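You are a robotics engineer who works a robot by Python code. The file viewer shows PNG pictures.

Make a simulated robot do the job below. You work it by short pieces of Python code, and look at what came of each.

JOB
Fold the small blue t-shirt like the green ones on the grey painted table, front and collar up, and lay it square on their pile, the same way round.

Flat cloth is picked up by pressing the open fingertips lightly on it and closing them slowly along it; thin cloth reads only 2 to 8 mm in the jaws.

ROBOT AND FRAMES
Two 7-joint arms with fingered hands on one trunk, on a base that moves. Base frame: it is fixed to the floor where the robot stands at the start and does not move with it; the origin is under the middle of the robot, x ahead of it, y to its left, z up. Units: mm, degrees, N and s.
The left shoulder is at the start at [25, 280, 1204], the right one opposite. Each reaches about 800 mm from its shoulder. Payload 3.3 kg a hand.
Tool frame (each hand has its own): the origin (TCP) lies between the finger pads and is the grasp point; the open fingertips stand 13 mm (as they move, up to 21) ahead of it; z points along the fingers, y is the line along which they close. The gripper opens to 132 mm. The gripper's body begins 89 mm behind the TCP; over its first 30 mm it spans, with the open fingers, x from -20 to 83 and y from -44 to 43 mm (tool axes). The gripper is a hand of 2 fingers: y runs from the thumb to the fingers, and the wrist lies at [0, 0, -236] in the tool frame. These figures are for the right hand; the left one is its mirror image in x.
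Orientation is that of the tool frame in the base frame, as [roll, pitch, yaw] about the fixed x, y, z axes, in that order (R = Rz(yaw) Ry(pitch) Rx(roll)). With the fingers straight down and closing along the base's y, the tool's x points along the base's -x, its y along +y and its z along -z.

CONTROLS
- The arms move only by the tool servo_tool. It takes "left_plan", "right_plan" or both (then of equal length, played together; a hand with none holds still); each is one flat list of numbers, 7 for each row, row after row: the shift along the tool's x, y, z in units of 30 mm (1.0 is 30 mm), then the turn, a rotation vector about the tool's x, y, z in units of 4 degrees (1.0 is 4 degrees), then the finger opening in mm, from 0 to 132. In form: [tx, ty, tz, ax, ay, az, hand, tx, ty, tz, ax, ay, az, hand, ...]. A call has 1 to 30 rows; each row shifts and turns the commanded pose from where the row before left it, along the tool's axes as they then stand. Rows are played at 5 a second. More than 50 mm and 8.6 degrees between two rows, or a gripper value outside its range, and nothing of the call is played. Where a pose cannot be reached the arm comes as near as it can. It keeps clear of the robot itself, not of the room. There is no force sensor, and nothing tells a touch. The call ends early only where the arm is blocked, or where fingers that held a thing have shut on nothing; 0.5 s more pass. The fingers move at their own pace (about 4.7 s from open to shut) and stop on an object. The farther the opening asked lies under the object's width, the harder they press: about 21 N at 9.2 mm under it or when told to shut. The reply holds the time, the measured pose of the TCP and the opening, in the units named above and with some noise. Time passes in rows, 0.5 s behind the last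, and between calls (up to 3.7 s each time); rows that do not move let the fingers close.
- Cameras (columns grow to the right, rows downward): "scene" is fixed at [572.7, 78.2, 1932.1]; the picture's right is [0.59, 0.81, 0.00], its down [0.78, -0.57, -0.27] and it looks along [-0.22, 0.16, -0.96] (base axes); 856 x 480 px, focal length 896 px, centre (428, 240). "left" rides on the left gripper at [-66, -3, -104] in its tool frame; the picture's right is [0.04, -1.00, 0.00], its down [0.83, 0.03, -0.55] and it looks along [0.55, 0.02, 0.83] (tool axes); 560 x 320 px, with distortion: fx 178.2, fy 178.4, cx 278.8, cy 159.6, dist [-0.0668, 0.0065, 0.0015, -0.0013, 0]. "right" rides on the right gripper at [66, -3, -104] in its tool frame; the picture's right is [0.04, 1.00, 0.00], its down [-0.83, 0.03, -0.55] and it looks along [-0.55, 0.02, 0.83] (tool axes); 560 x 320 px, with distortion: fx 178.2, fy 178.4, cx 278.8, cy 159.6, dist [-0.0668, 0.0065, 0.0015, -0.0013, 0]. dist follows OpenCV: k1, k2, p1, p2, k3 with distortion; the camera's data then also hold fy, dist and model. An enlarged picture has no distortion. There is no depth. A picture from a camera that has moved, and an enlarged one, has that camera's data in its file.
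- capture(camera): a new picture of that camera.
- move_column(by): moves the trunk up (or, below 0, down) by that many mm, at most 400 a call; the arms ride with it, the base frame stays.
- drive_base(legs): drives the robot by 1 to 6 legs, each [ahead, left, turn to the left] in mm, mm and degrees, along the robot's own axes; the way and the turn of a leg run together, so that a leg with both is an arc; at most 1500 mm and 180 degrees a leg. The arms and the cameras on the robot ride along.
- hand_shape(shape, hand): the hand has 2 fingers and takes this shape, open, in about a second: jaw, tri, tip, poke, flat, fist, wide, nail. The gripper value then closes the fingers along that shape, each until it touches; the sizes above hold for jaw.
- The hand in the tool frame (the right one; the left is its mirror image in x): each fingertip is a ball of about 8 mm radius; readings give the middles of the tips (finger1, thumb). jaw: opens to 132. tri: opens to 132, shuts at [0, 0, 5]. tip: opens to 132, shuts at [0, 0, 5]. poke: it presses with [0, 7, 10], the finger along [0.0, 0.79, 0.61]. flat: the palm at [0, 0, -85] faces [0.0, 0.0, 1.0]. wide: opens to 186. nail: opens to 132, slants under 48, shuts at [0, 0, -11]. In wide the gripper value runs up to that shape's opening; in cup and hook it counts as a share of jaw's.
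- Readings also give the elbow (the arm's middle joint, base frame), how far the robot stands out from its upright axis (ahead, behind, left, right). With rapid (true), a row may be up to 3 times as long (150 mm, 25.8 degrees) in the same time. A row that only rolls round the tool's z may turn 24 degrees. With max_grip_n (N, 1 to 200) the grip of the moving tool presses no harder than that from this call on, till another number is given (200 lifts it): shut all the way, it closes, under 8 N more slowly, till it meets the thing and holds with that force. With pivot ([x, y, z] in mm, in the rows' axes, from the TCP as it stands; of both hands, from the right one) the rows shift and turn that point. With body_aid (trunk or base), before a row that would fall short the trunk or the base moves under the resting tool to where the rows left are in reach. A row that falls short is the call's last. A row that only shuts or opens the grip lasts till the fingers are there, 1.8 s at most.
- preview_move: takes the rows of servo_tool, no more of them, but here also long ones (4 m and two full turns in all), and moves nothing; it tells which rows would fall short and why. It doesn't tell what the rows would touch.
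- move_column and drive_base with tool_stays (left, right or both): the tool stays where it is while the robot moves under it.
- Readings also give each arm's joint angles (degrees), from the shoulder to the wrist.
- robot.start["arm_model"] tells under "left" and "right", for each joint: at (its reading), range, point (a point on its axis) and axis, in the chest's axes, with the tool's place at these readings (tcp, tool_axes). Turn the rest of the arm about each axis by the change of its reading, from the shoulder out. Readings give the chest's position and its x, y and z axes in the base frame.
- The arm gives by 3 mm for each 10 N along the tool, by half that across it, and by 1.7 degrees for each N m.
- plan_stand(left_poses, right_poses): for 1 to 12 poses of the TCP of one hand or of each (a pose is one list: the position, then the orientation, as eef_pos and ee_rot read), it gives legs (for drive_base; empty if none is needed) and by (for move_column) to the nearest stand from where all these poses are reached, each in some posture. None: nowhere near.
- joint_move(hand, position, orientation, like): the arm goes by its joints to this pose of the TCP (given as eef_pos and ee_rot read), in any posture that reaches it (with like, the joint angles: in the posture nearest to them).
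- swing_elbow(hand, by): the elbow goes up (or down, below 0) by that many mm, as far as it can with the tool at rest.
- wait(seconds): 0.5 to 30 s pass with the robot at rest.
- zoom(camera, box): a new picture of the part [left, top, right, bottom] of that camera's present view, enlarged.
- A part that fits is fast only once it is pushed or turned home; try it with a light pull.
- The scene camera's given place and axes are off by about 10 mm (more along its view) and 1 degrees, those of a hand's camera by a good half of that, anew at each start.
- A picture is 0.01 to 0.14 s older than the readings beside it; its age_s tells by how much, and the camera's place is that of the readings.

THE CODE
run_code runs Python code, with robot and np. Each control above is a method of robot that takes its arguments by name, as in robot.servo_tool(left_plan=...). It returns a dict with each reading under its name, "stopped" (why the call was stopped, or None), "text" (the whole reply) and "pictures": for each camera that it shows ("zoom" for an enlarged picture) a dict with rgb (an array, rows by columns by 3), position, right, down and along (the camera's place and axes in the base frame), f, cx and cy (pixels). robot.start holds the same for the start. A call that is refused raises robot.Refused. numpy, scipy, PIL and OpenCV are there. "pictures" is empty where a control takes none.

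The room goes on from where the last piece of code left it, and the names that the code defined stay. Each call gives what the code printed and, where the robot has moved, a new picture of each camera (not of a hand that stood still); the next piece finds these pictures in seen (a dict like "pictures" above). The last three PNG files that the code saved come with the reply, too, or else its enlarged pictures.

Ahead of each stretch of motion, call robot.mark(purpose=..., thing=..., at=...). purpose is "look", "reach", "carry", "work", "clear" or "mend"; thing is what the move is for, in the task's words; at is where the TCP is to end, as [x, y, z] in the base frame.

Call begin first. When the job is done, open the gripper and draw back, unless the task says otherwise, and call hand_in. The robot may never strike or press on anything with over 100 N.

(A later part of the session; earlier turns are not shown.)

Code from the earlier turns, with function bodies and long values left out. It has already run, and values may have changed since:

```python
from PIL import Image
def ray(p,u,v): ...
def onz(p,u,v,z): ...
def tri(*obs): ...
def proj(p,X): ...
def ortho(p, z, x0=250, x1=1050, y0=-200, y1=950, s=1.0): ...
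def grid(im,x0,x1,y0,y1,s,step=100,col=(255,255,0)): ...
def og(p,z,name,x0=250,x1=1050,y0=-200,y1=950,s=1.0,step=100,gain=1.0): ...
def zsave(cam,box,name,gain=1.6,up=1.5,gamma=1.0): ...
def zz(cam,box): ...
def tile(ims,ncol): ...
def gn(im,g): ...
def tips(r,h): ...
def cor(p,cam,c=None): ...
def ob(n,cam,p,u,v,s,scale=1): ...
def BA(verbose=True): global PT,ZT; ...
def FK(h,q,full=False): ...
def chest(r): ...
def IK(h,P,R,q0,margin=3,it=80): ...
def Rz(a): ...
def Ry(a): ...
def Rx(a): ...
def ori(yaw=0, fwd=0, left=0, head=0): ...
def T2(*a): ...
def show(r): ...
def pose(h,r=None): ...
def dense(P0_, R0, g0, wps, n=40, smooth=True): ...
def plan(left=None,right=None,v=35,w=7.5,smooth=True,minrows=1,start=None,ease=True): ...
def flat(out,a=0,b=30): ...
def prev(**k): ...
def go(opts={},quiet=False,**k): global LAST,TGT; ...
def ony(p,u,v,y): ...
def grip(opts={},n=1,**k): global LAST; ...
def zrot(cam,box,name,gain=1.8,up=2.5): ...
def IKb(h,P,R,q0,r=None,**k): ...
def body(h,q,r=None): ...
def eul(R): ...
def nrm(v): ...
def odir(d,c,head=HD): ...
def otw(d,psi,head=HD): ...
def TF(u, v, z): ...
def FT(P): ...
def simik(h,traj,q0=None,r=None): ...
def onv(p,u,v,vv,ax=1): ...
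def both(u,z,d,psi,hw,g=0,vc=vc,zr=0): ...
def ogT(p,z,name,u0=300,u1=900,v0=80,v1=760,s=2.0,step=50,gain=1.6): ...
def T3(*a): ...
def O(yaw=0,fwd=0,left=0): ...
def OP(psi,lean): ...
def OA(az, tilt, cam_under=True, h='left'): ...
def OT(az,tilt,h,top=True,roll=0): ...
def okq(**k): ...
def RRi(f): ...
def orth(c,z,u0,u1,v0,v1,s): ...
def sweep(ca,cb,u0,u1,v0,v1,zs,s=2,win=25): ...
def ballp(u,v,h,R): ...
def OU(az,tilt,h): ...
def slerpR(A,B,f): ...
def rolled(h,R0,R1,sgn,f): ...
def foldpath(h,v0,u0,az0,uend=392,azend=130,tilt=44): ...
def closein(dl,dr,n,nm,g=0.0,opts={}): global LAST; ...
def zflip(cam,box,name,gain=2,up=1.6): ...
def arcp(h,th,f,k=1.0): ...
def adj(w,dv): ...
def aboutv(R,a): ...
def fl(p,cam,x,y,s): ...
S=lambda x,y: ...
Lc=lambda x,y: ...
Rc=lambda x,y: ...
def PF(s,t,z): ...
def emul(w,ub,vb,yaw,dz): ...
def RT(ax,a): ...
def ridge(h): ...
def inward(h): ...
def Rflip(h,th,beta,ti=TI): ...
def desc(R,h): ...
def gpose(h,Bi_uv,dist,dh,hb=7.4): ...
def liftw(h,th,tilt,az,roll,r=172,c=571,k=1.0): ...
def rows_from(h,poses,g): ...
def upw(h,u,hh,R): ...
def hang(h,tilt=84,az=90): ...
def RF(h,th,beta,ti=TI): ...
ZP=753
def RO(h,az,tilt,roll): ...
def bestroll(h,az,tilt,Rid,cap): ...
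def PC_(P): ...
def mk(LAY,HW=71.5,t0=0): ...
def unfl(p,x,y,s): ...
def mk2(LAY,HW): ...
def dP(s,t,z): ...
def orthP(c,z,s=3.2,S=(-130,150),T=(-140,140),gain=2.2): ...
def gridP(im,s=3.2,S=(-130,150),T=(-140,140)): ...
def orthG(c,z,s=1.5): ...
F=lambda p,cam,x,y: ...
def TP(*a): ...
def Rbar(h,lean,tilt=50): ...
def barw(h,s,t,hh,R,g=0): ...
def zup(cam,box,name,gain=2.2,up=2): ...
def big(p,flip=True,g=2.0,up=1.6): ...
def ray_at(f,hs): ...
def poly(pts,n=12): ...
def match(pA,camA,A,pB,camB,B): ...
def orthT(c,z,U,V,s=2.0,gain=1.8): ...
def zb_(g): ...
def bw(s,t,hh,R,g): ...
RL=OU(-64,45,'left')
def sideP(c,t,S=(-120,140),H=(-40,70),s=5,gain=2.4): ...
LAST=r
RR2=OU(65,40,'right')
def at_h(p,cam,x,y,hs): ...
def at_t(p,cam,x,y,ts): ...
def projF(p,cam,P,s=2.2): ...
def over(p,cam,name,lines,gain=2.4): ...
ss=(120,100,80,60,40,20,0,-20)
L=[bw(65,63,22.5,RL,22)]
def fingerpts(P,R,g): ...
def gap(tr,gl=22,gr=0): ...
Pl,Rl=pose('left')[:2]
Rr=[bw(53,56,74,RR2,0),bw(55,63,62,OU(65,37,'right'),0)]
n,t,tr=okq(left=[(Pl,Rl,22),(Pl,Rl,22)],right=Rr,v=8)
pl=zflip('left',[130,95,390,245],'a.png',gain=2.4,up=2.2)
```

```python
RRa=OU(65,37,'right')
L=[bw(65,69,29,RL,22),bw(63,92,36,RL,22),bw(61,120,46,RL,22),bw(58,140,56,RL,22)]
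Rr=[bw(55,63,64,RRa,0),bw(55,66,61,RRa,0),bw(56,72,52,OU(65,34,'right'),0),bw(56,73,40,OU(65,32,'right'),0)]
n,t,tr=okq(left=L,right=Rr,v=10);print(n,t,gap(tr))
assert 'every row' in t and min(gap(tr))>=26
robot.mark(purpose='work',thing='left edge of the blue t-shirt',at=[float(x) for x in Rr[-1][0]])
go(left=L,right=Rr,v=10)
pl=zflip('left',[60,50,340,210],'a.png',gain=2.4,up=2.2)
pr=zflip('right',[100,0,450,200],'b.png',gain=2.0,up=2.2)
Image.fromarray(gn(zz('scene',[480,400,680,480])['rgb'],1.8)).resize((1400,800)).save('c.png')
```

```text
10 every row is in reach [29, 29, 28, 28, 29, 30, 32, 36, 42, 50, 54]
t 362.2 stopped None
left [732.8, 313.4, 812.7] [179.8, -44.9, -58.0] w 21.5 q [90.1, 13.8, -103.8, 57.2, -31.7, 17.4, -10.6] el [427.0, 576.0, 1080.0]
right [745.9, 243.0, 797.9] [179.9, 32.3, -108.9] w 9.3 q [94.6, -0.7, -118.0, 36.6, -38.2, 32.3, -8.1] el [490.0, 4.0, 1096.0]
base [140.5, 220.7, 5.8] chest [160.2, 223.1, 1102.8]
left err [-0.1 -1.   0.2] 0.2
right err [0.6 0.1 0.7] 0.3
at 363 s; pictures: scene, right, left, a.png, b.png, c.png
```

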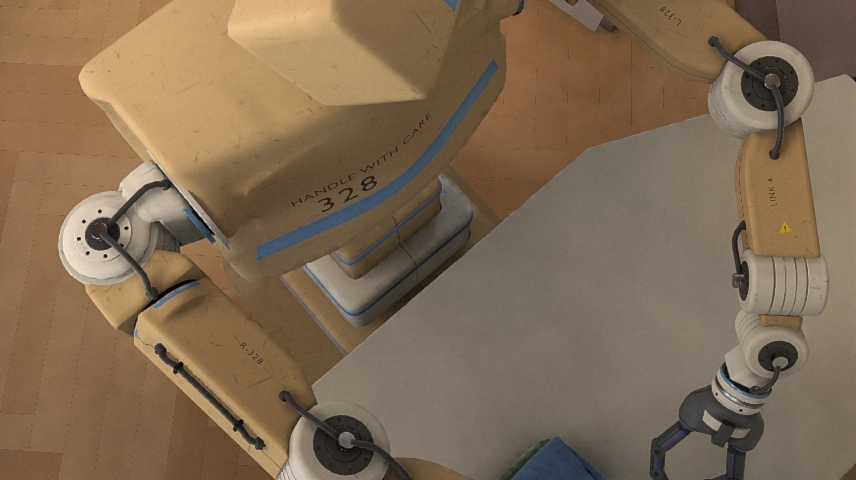

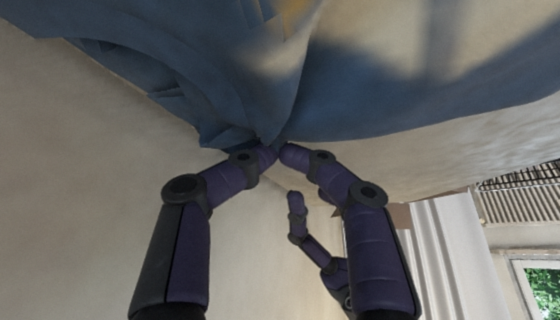

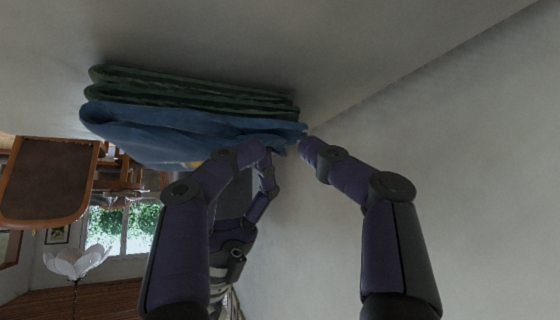

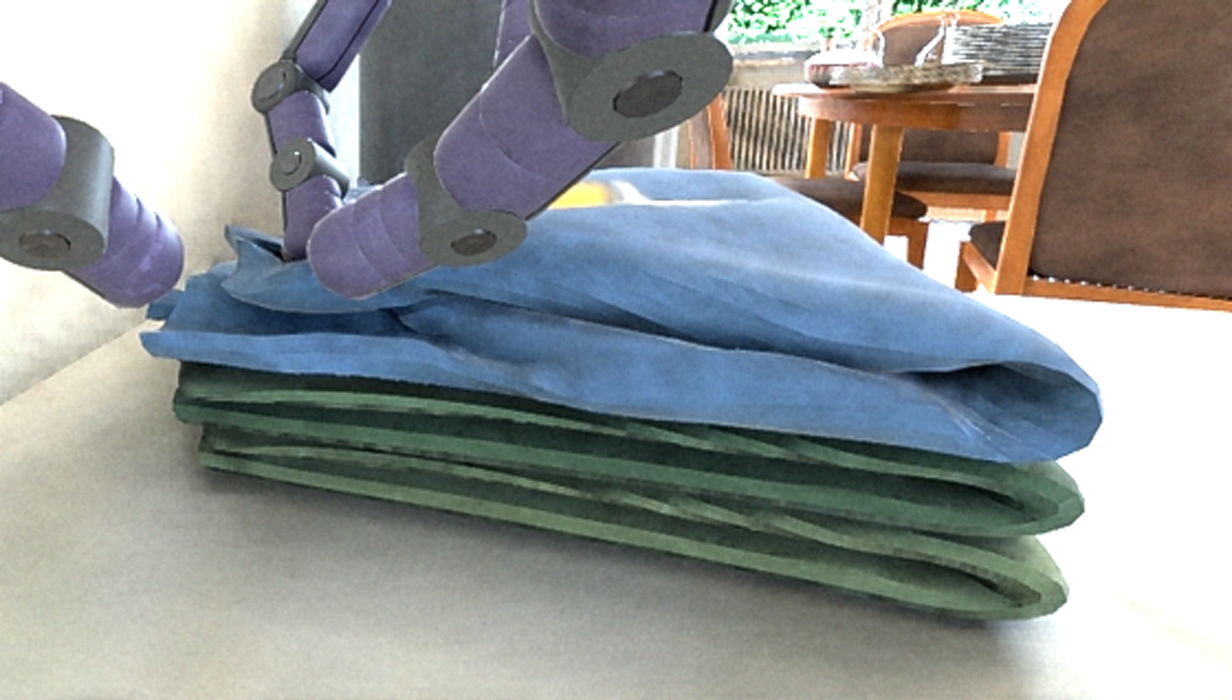

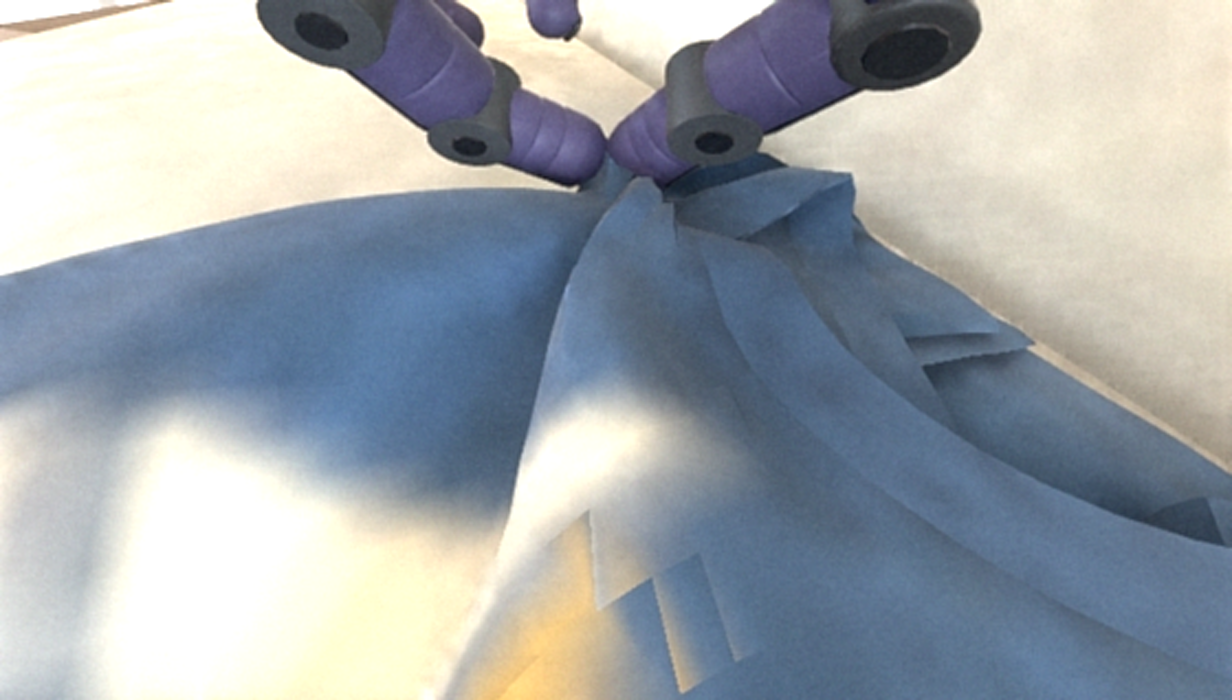

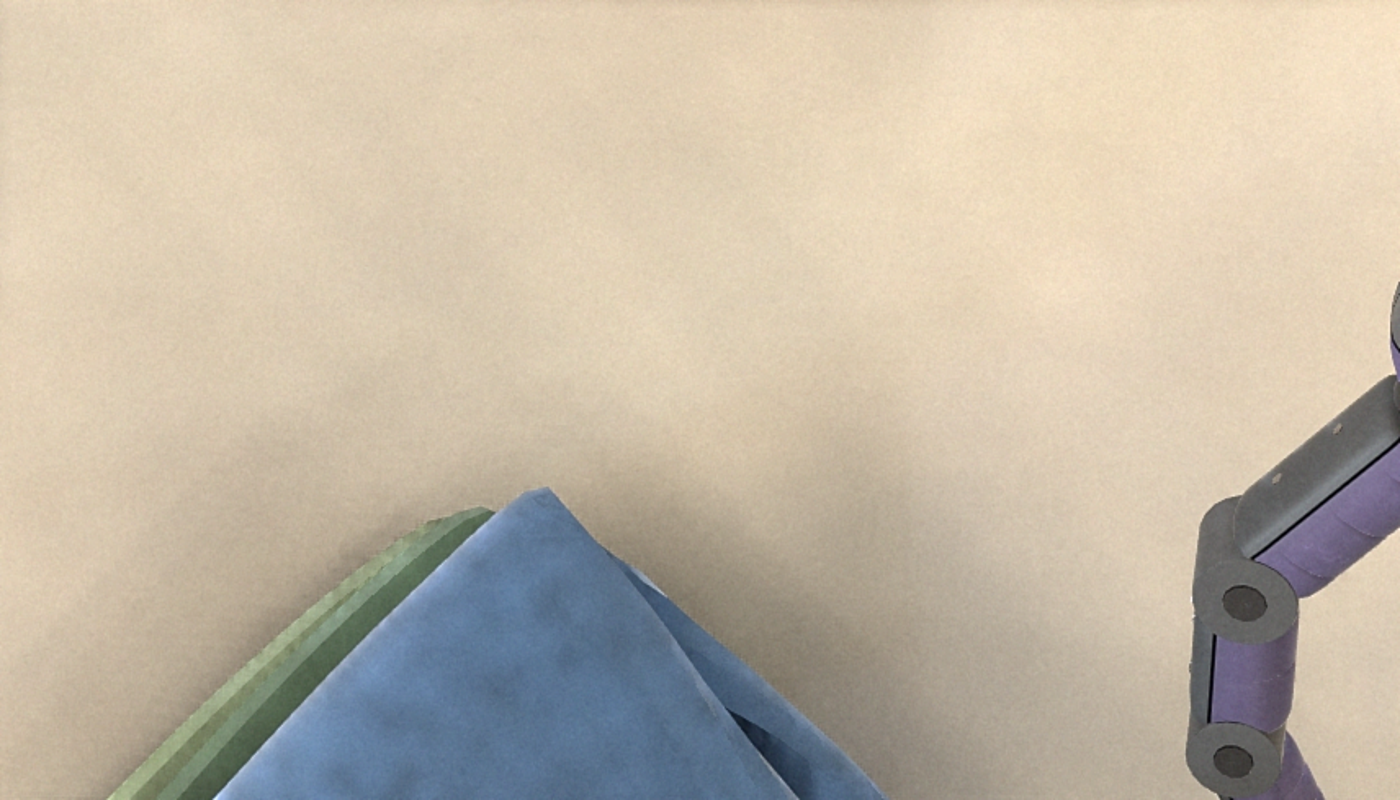

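```python
RRb=OU(68,32,'right')
Rr=[bw(57,71,30,RRb,0)]
n,t,tr=okq(right=Rr,v=6);print(n,t)
assert 'every row' in t
robot.mark(purpose='work',thing='left shoulder of the blue t-shirt',at=[float(x) for x in Rr[-1][0]])
go(right=Rr,v=6,quiet=True)
Rr=[bw(58,70,30,RRb,34)]
go(right=Rr,v=6,minrows=6)
print([np.round(PC_(t),1) for t in tips(LAST,'right')])
pl=zflip('left',[60,50,340,210],'a.png',gain=2.4,up=2.2)
pr=zflip('right',[100,0,450,200],'b.png',gain=2.0,up=2.2)
```

```text
2 every row is in reach
t 367.2 stopped None
left [732.9, 313.9, 812.8] [179.8, -44.9, -57.9] w 21.5 q [90.1, 13.9, -103.8, 57.2, -31.6, 17.4, -10.5] el [427.0, 576.0, 1080.0]
right [747.8, 240.5, 787.2] [-179.8, 32.0, -105.5] w 25.2 q [92.6, -3.9, -123.1, 29.0, -35.3, 39.2, -10.0] el [486.0, 19.0, 1083.0]
base [140.5, 220.7, 5.8] chest [160.2, 223.3, 1102.8]
right err [-0.2  0.2 -0. ] 0.4
[array([42.1, 77.8, 30.1]), array([78.2, 59.2, 30.8])]
at 367 s; pictures: scene, right, a.png, b.png
```

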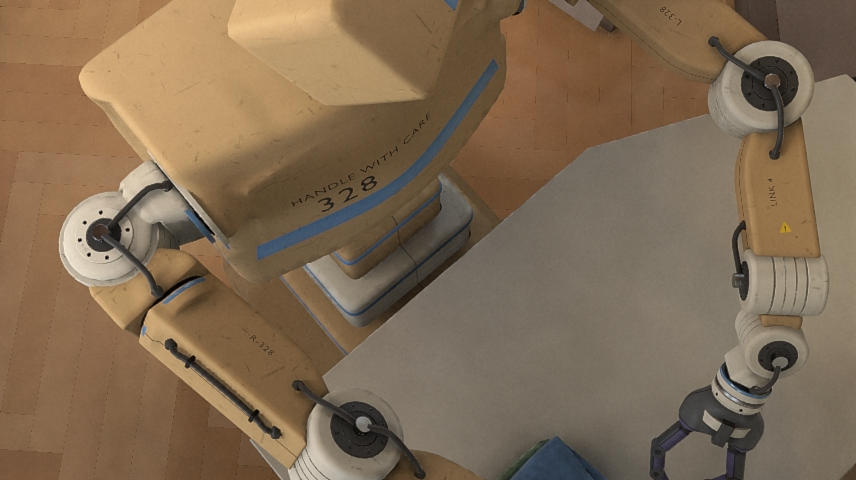

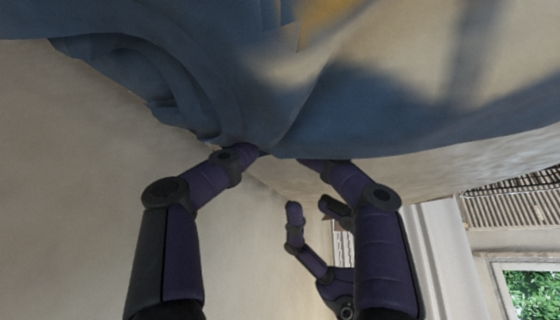

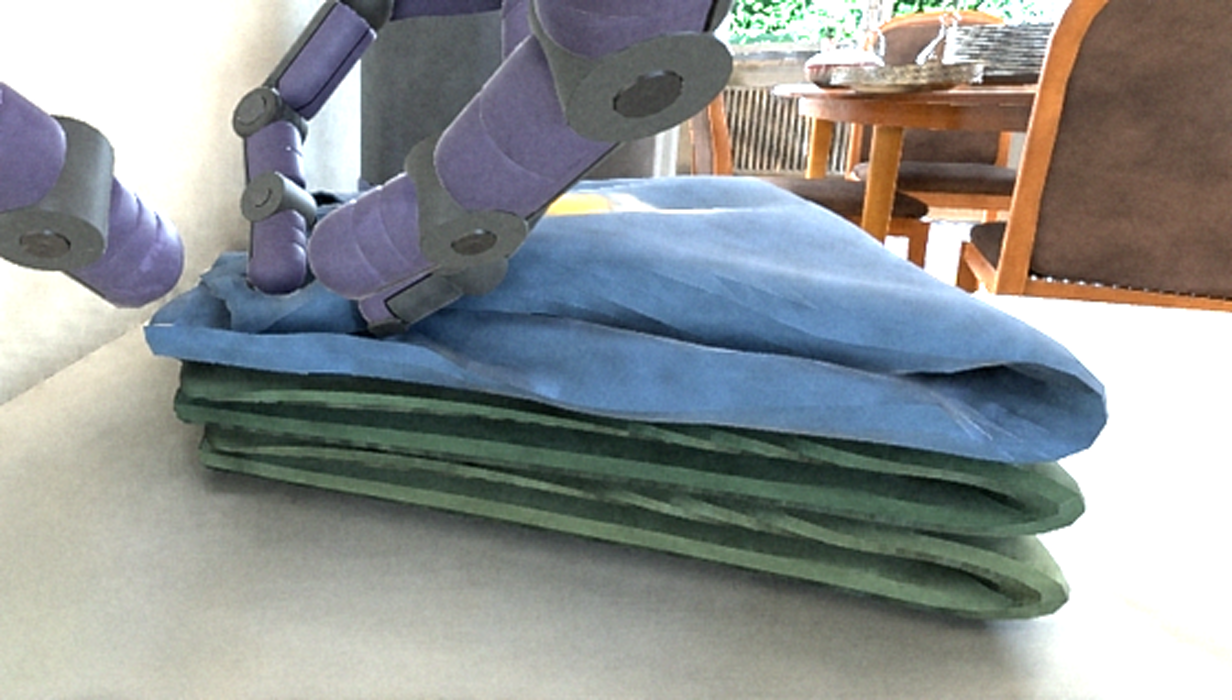

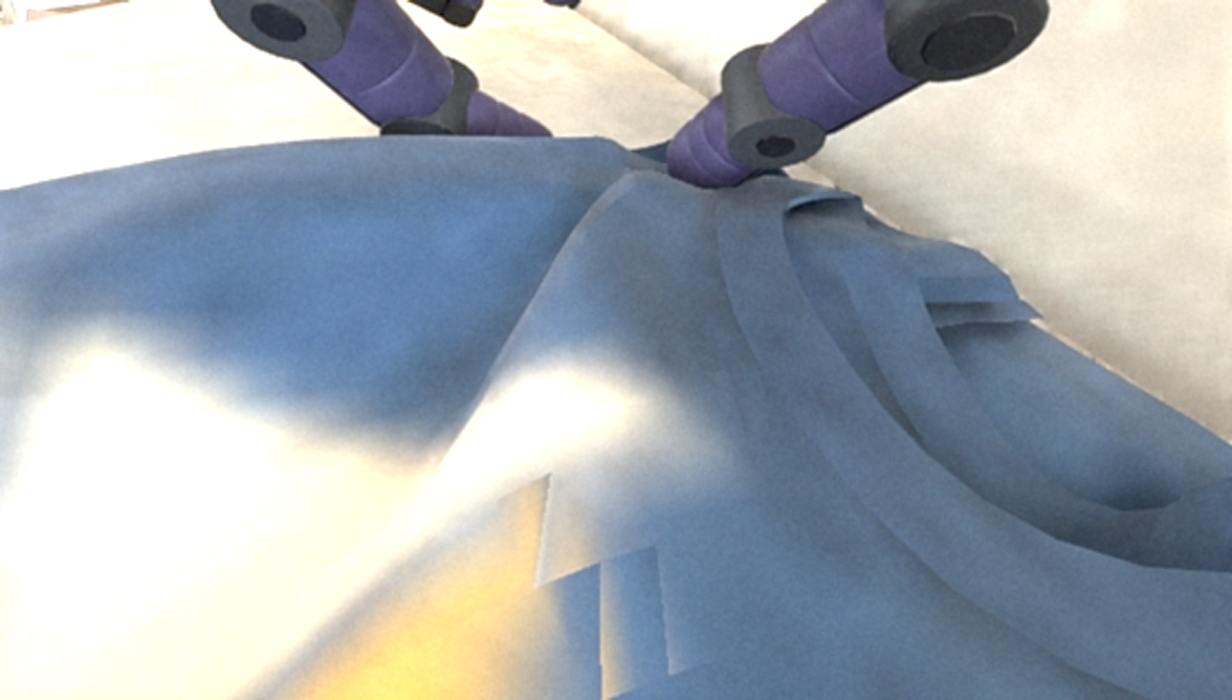

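```python
RRc=OU(66,33,'right')
Rr=[bw(63,74,29.5,RRc,34),bw(69,79,30,RRc,34)]
n,t,tr=okq(right=Rr,v=5);print(n,t)
assert 'every row' in t
robot.mark(purpose='work',thing='left shoulder of the blue t-shirt',at=[float(x) for x in Rr[-1][0]])
go(right=Rr,v=5,quiet=True)
print([np.round(PC_(t),1) for t in tips(LAST,'right')],LAST['stopped'])
pl=zflip('left',[60,50,340,210],'a.png',gain=2.4,up=2.2)
pr=zflip('right',[100,0,450,200],'b.png',gain=2.0,up=2.2)
```

```text
4 every row is in reach
[array([48.8, 91. , 29.9]), array([90.4, 66.1, 30.6])] None
at 369 s; pictures: scene, right, a.png, b.png
```

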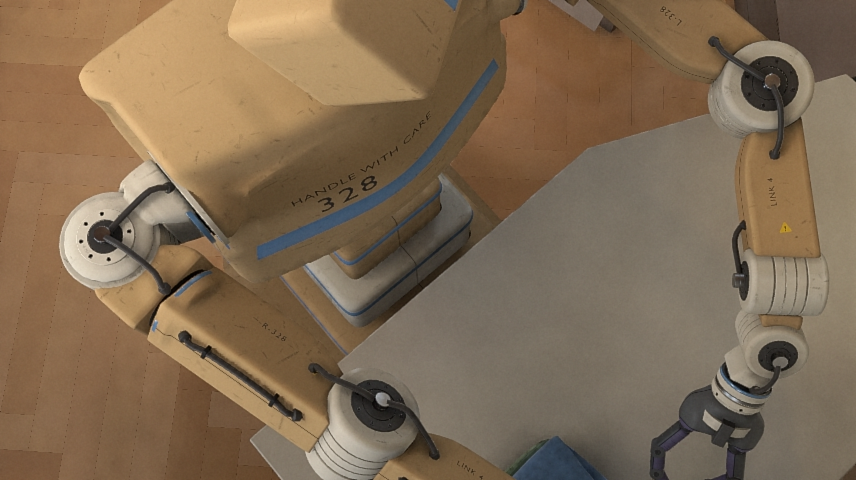

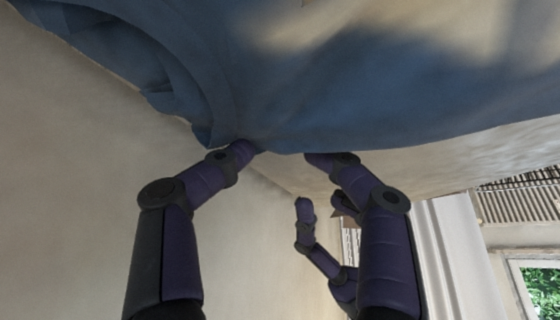

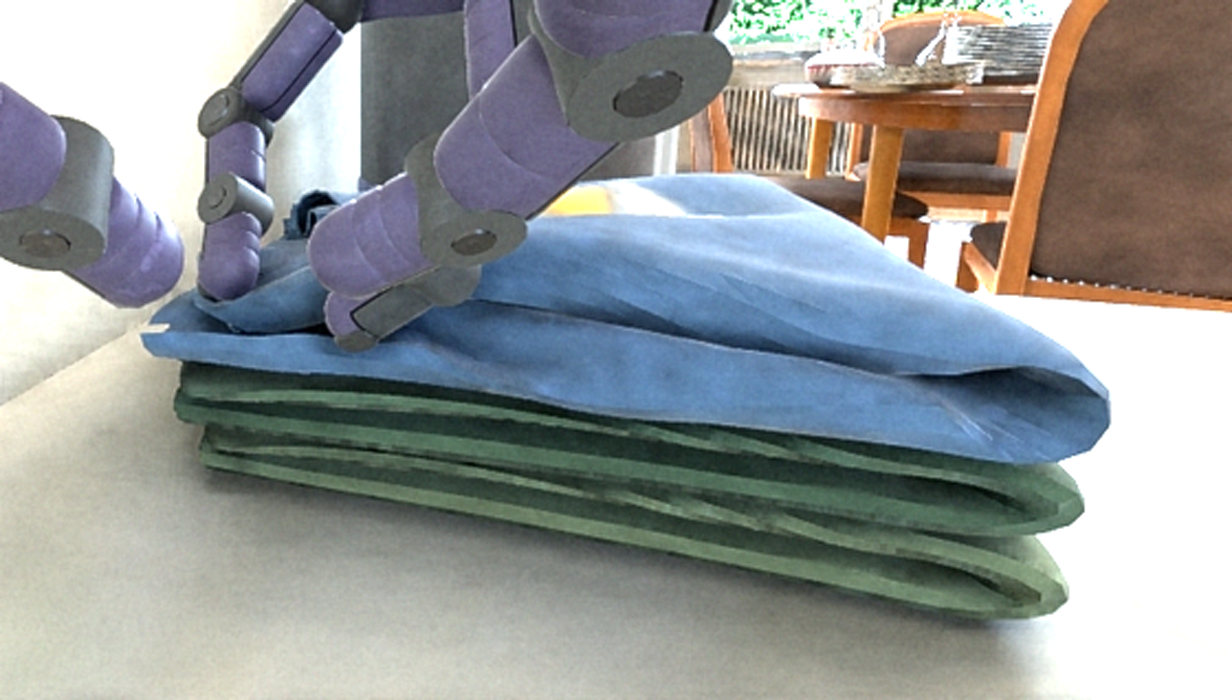

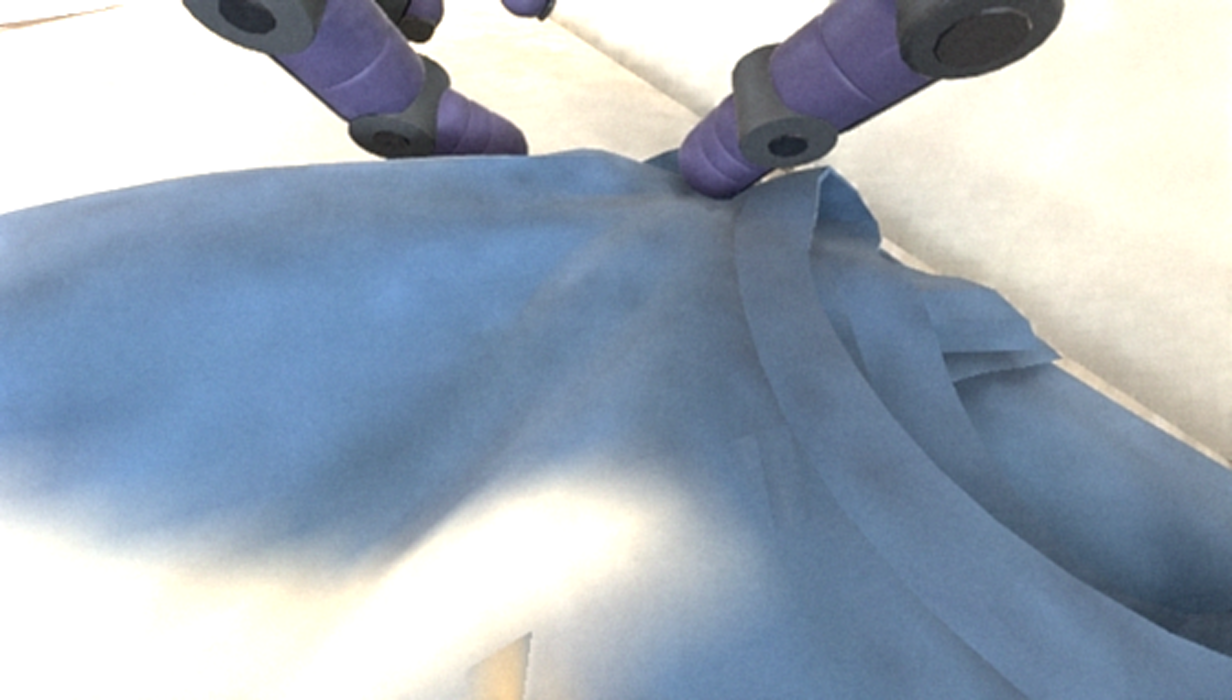

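```python
L=[bw(52,146,75,OU(-62,43,'left'),30),bw(5,158,125,OU(-52,29,'left'),65),(PF(-70,150,915),OU(-42,14,'left'),105)]
Rr=[bw(69,79,62,RRc,34),bw(25,15,125,OU(54,23,'right'),65),(PF(-65,-95,920),OU(36,10,'right'),105)]
n,t,tr=okq(left=L,right=Rr,v=28);print(n,t,gap(tr,60,60))
assert 'every row' in t and min(gap(tr,40,40))>26
robot.mark(purpose='clear',thing='blue t-shirt on the pile',at=[float(x) for x in Rr[-1][0]])
go(left=L,right=Rr,v=28)
pl=zflip('left',[185,65,355,205],'a.png',gain=2.0,up=2.2)
pr=zflip('right',[215,45,395,200],'b.png',gain=1.8,up=2.2)
Image.fromarray(np.hstack([gridP(orthP(cor(pl,'left'),ZP+22,gain=1.8)),gridP(orthP(cor(pr,'right'),ZP+22,gain=1.6))])).save('c.png')
```

```text
12 every row is in reach [30, 30, 31, 42, 58, 75, 91, 104, 117, 129, 142, 154, 160]
t 372.4 stopped None
left [607.3, 295.8, 914.9] [-179.9, -14.0, -35.8] w 104.1 q [117.2, -0.4, -102.7, 74.8, -71.7, 18.1, 36.9] el [415.0, 501.0, 1215.0]
right [660.0, 55.8, 919.3] [179.9, 10.2, -138.0] w 103.2 q [122.7, 23.3, -114.9, 82.0, -71.0, 24.4, 23.5] el [459.0, -120.0, 1228.0]
base [140.5, 220.6, 5.8] chest [159.6, 222.0, 1102.8]
left err [-0.1  0.1 -0.1] 0.2
right err [-1.1 -0.8 -0.7] 0.2
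at 372 s; pictures: scene, right, left, a.png, b.png, c.png
```

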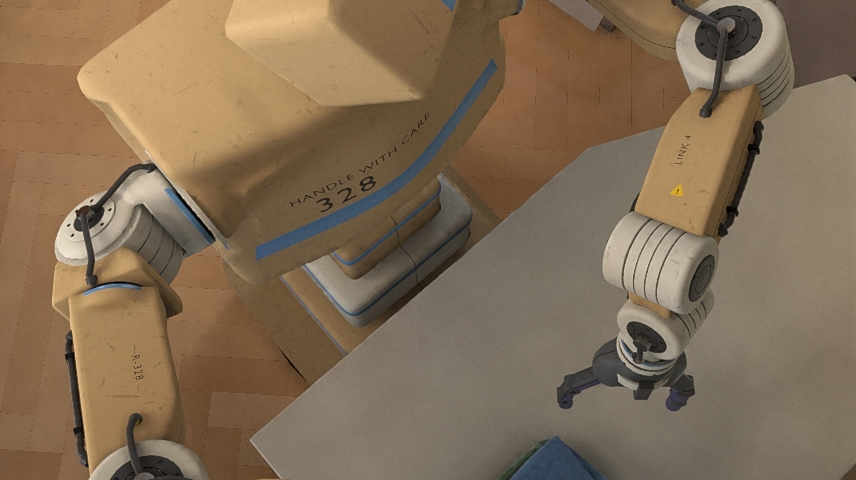

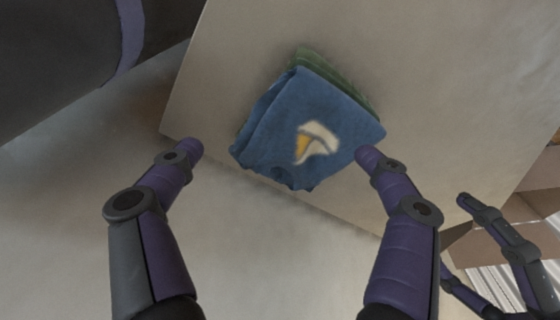

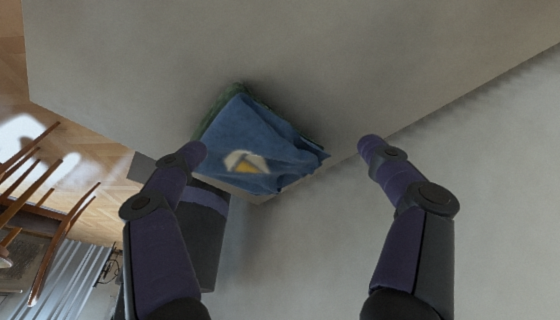

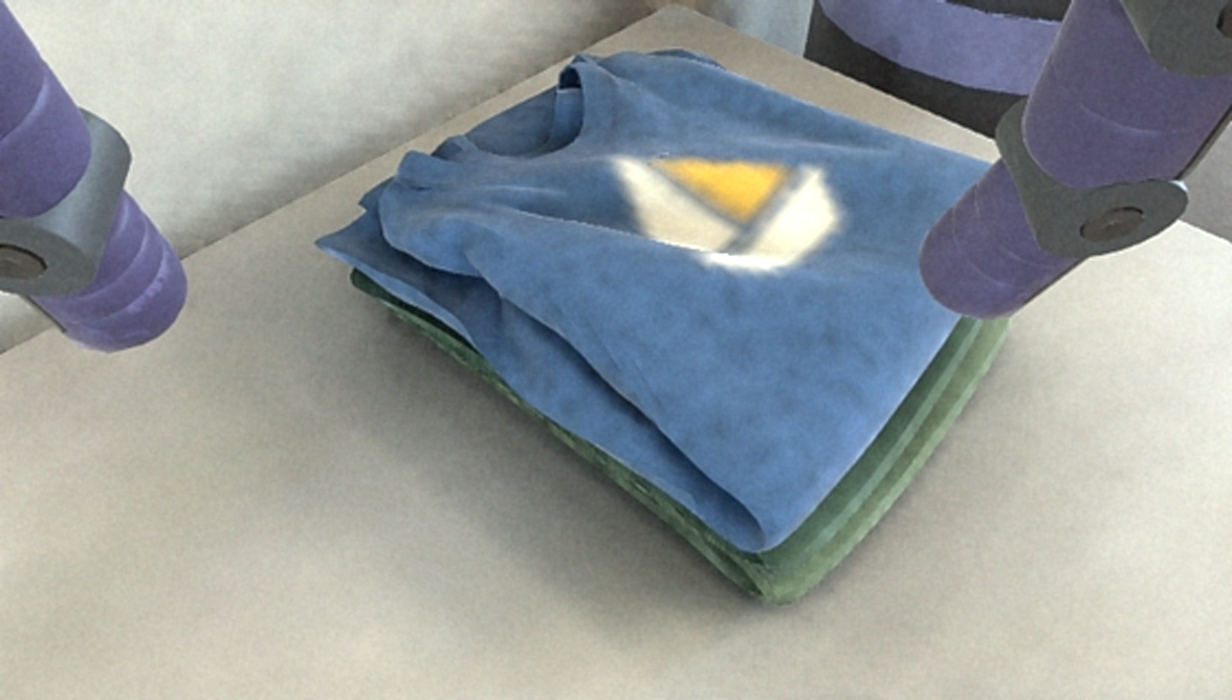

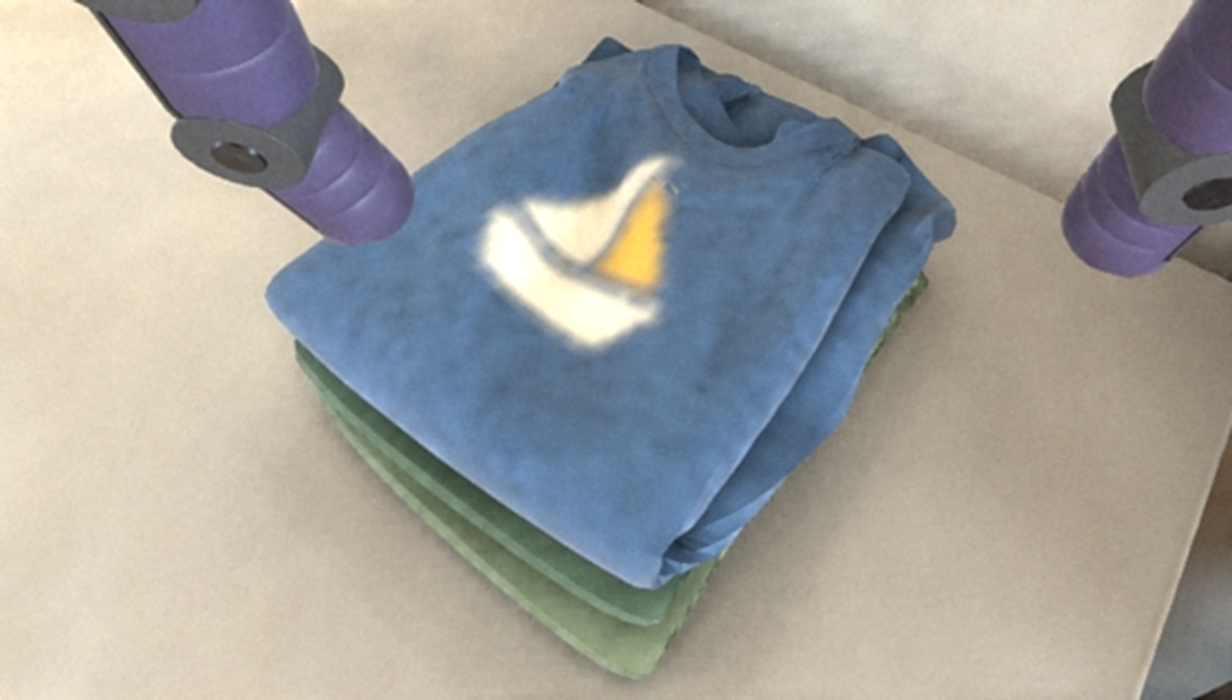

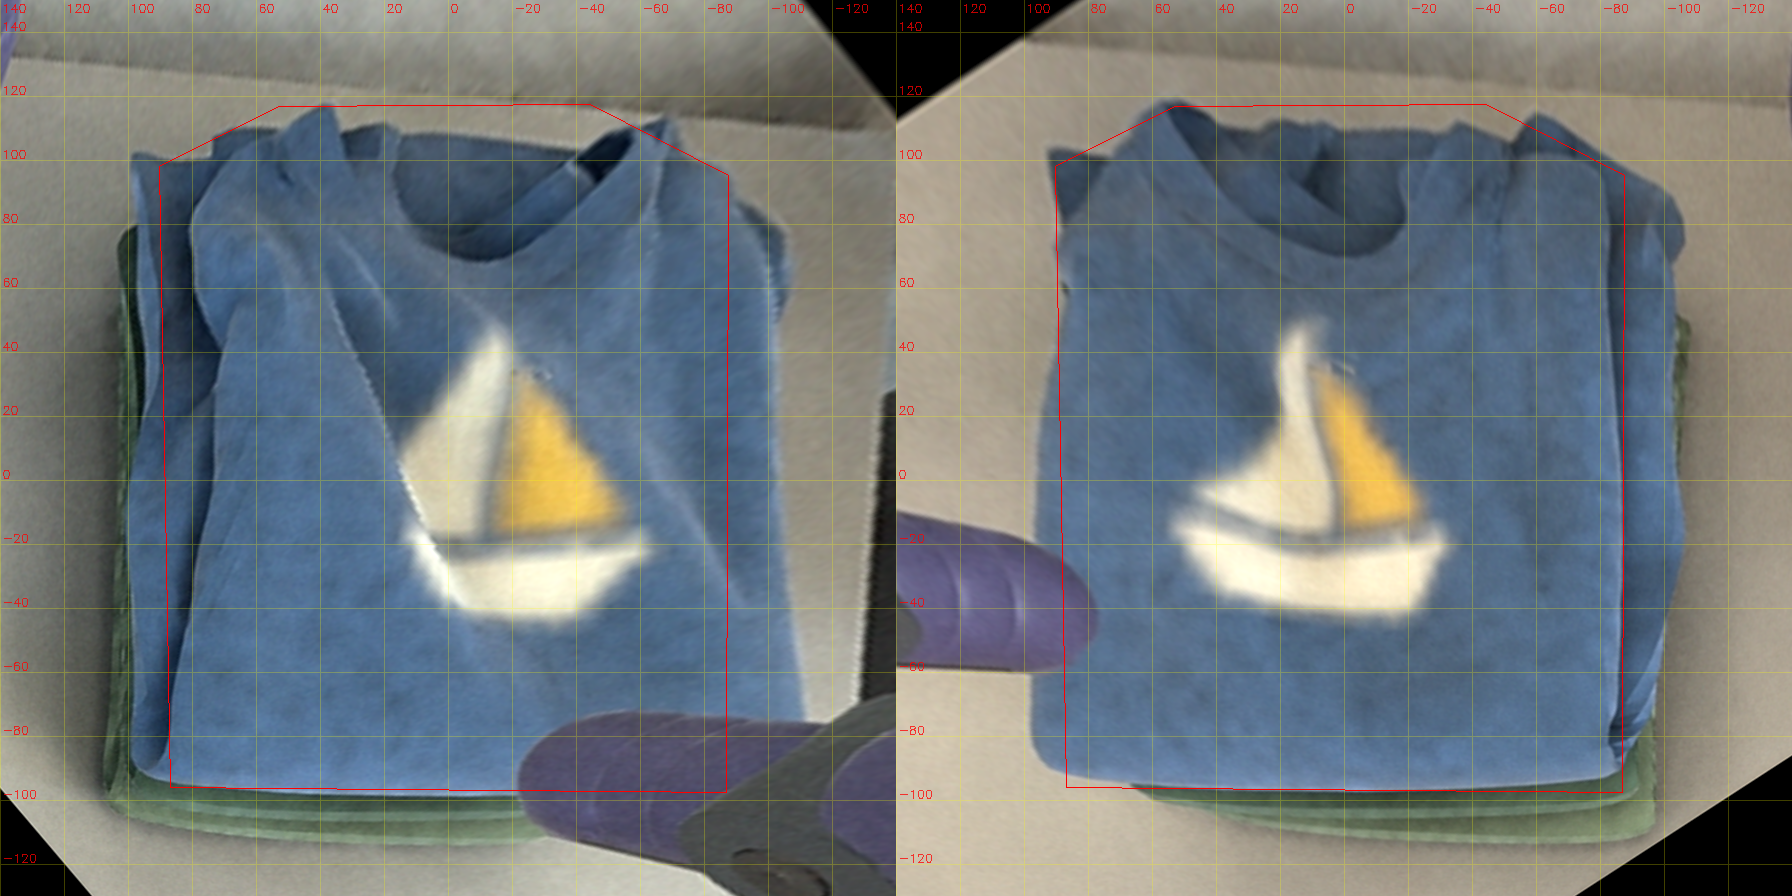

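```python
M={'sail top':((612,160),(672,160)),'yellow low-left':((752,215),(597,268)),'yellow low-right':((790,168),(662,290)),'hull right':((822,170),(660,308)),'hull low right':((843,215),(598,348)),'hull left':((700,262),(490,213)),'hem left corner':((316,242),(605,38)),'neck left':((410,153),(675,46)),'near left corner':((775,540),(268,292))}
for k,(a,b) in M.items(): print(k,TP(F(pl,'left',*a),F(pr,'right',*b)))
print(PC_(pl['position']),PC_(pr['position']))
sL=zflip('left',[235,110,325,170],'a.png',gain=2.2,up=2.2)
sR=zflip('right',[255,110,365,195],'b.png',gain=1.8,up=2.2)
```

```text
sail top (array([37.,  1., 36.]), array([0.3, 0.3]))
yellow low-left (array([-21.,  -8.,  34.]), array([0.7, 0.7]))
yellow low-right (array([-19., -35.,  39.]), array([1.3, 1.3]))
hull right (array([-29., -41.,  41.]), array([2.9, 2.9]))
hull low right (array([-46., -29.,  34.]), array([0.9, 0.9]))
hull left (array([-27.,  35.,  45.]), array([0.6, 0.6]))
hem left corner (array([105.,  96.,  19.]), array([0.1, 0.1]))
neck left (array([103.,  48.,  35.]), array([0.1, 0.1]))
near left corner (array([-90.,  91.,  24.]), array([1.7, 1.7]))
[-129.41035451  217.90663172  246.7       ] [-136.88946872 -140.42622032  256.8       ]
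at 372 s; pictures: a.png, b.png
```

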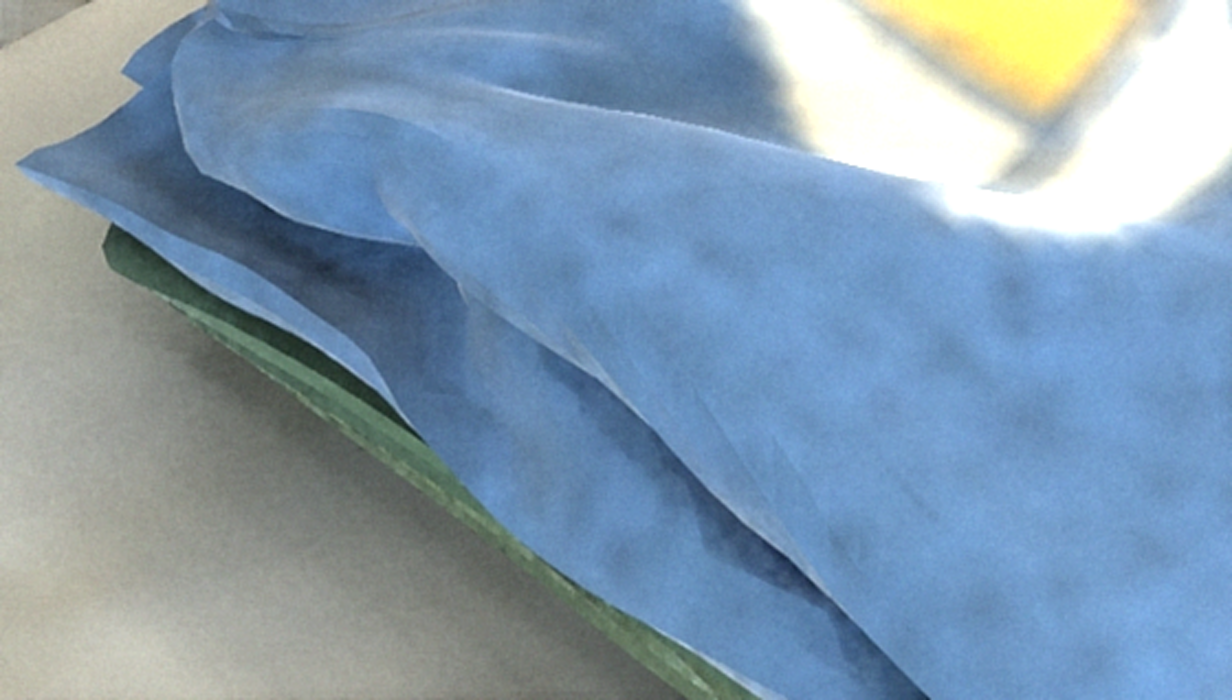

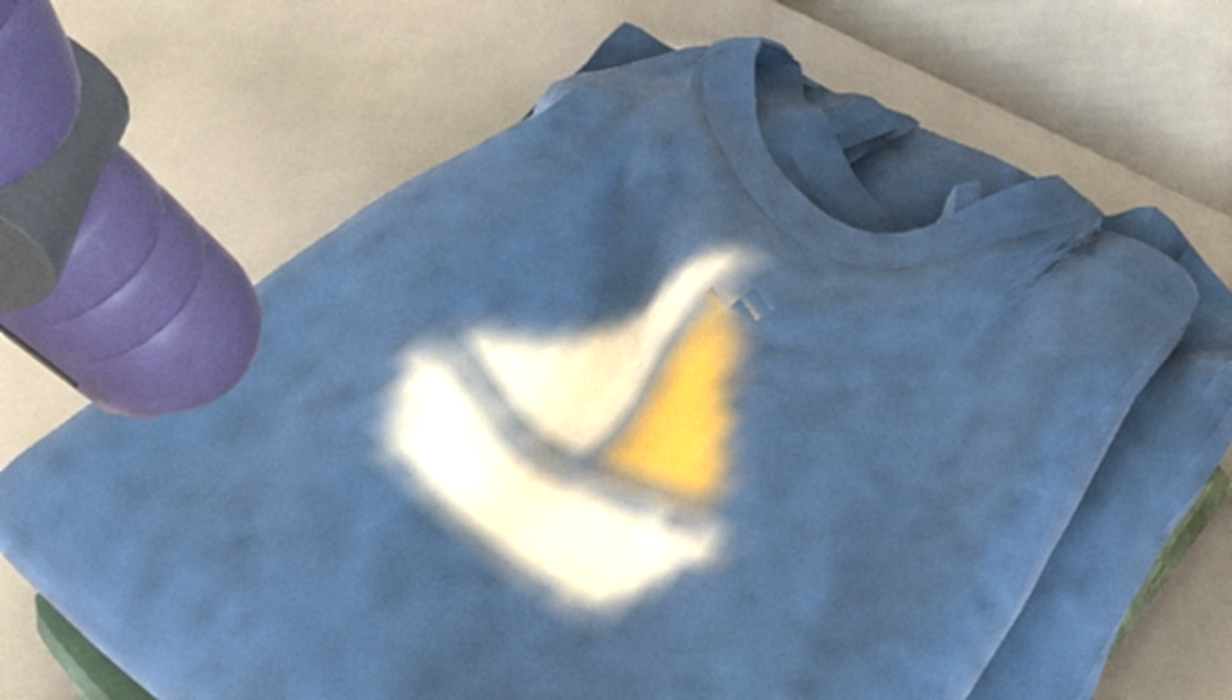

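Request:
hand_in()

```text
Handed in.
```

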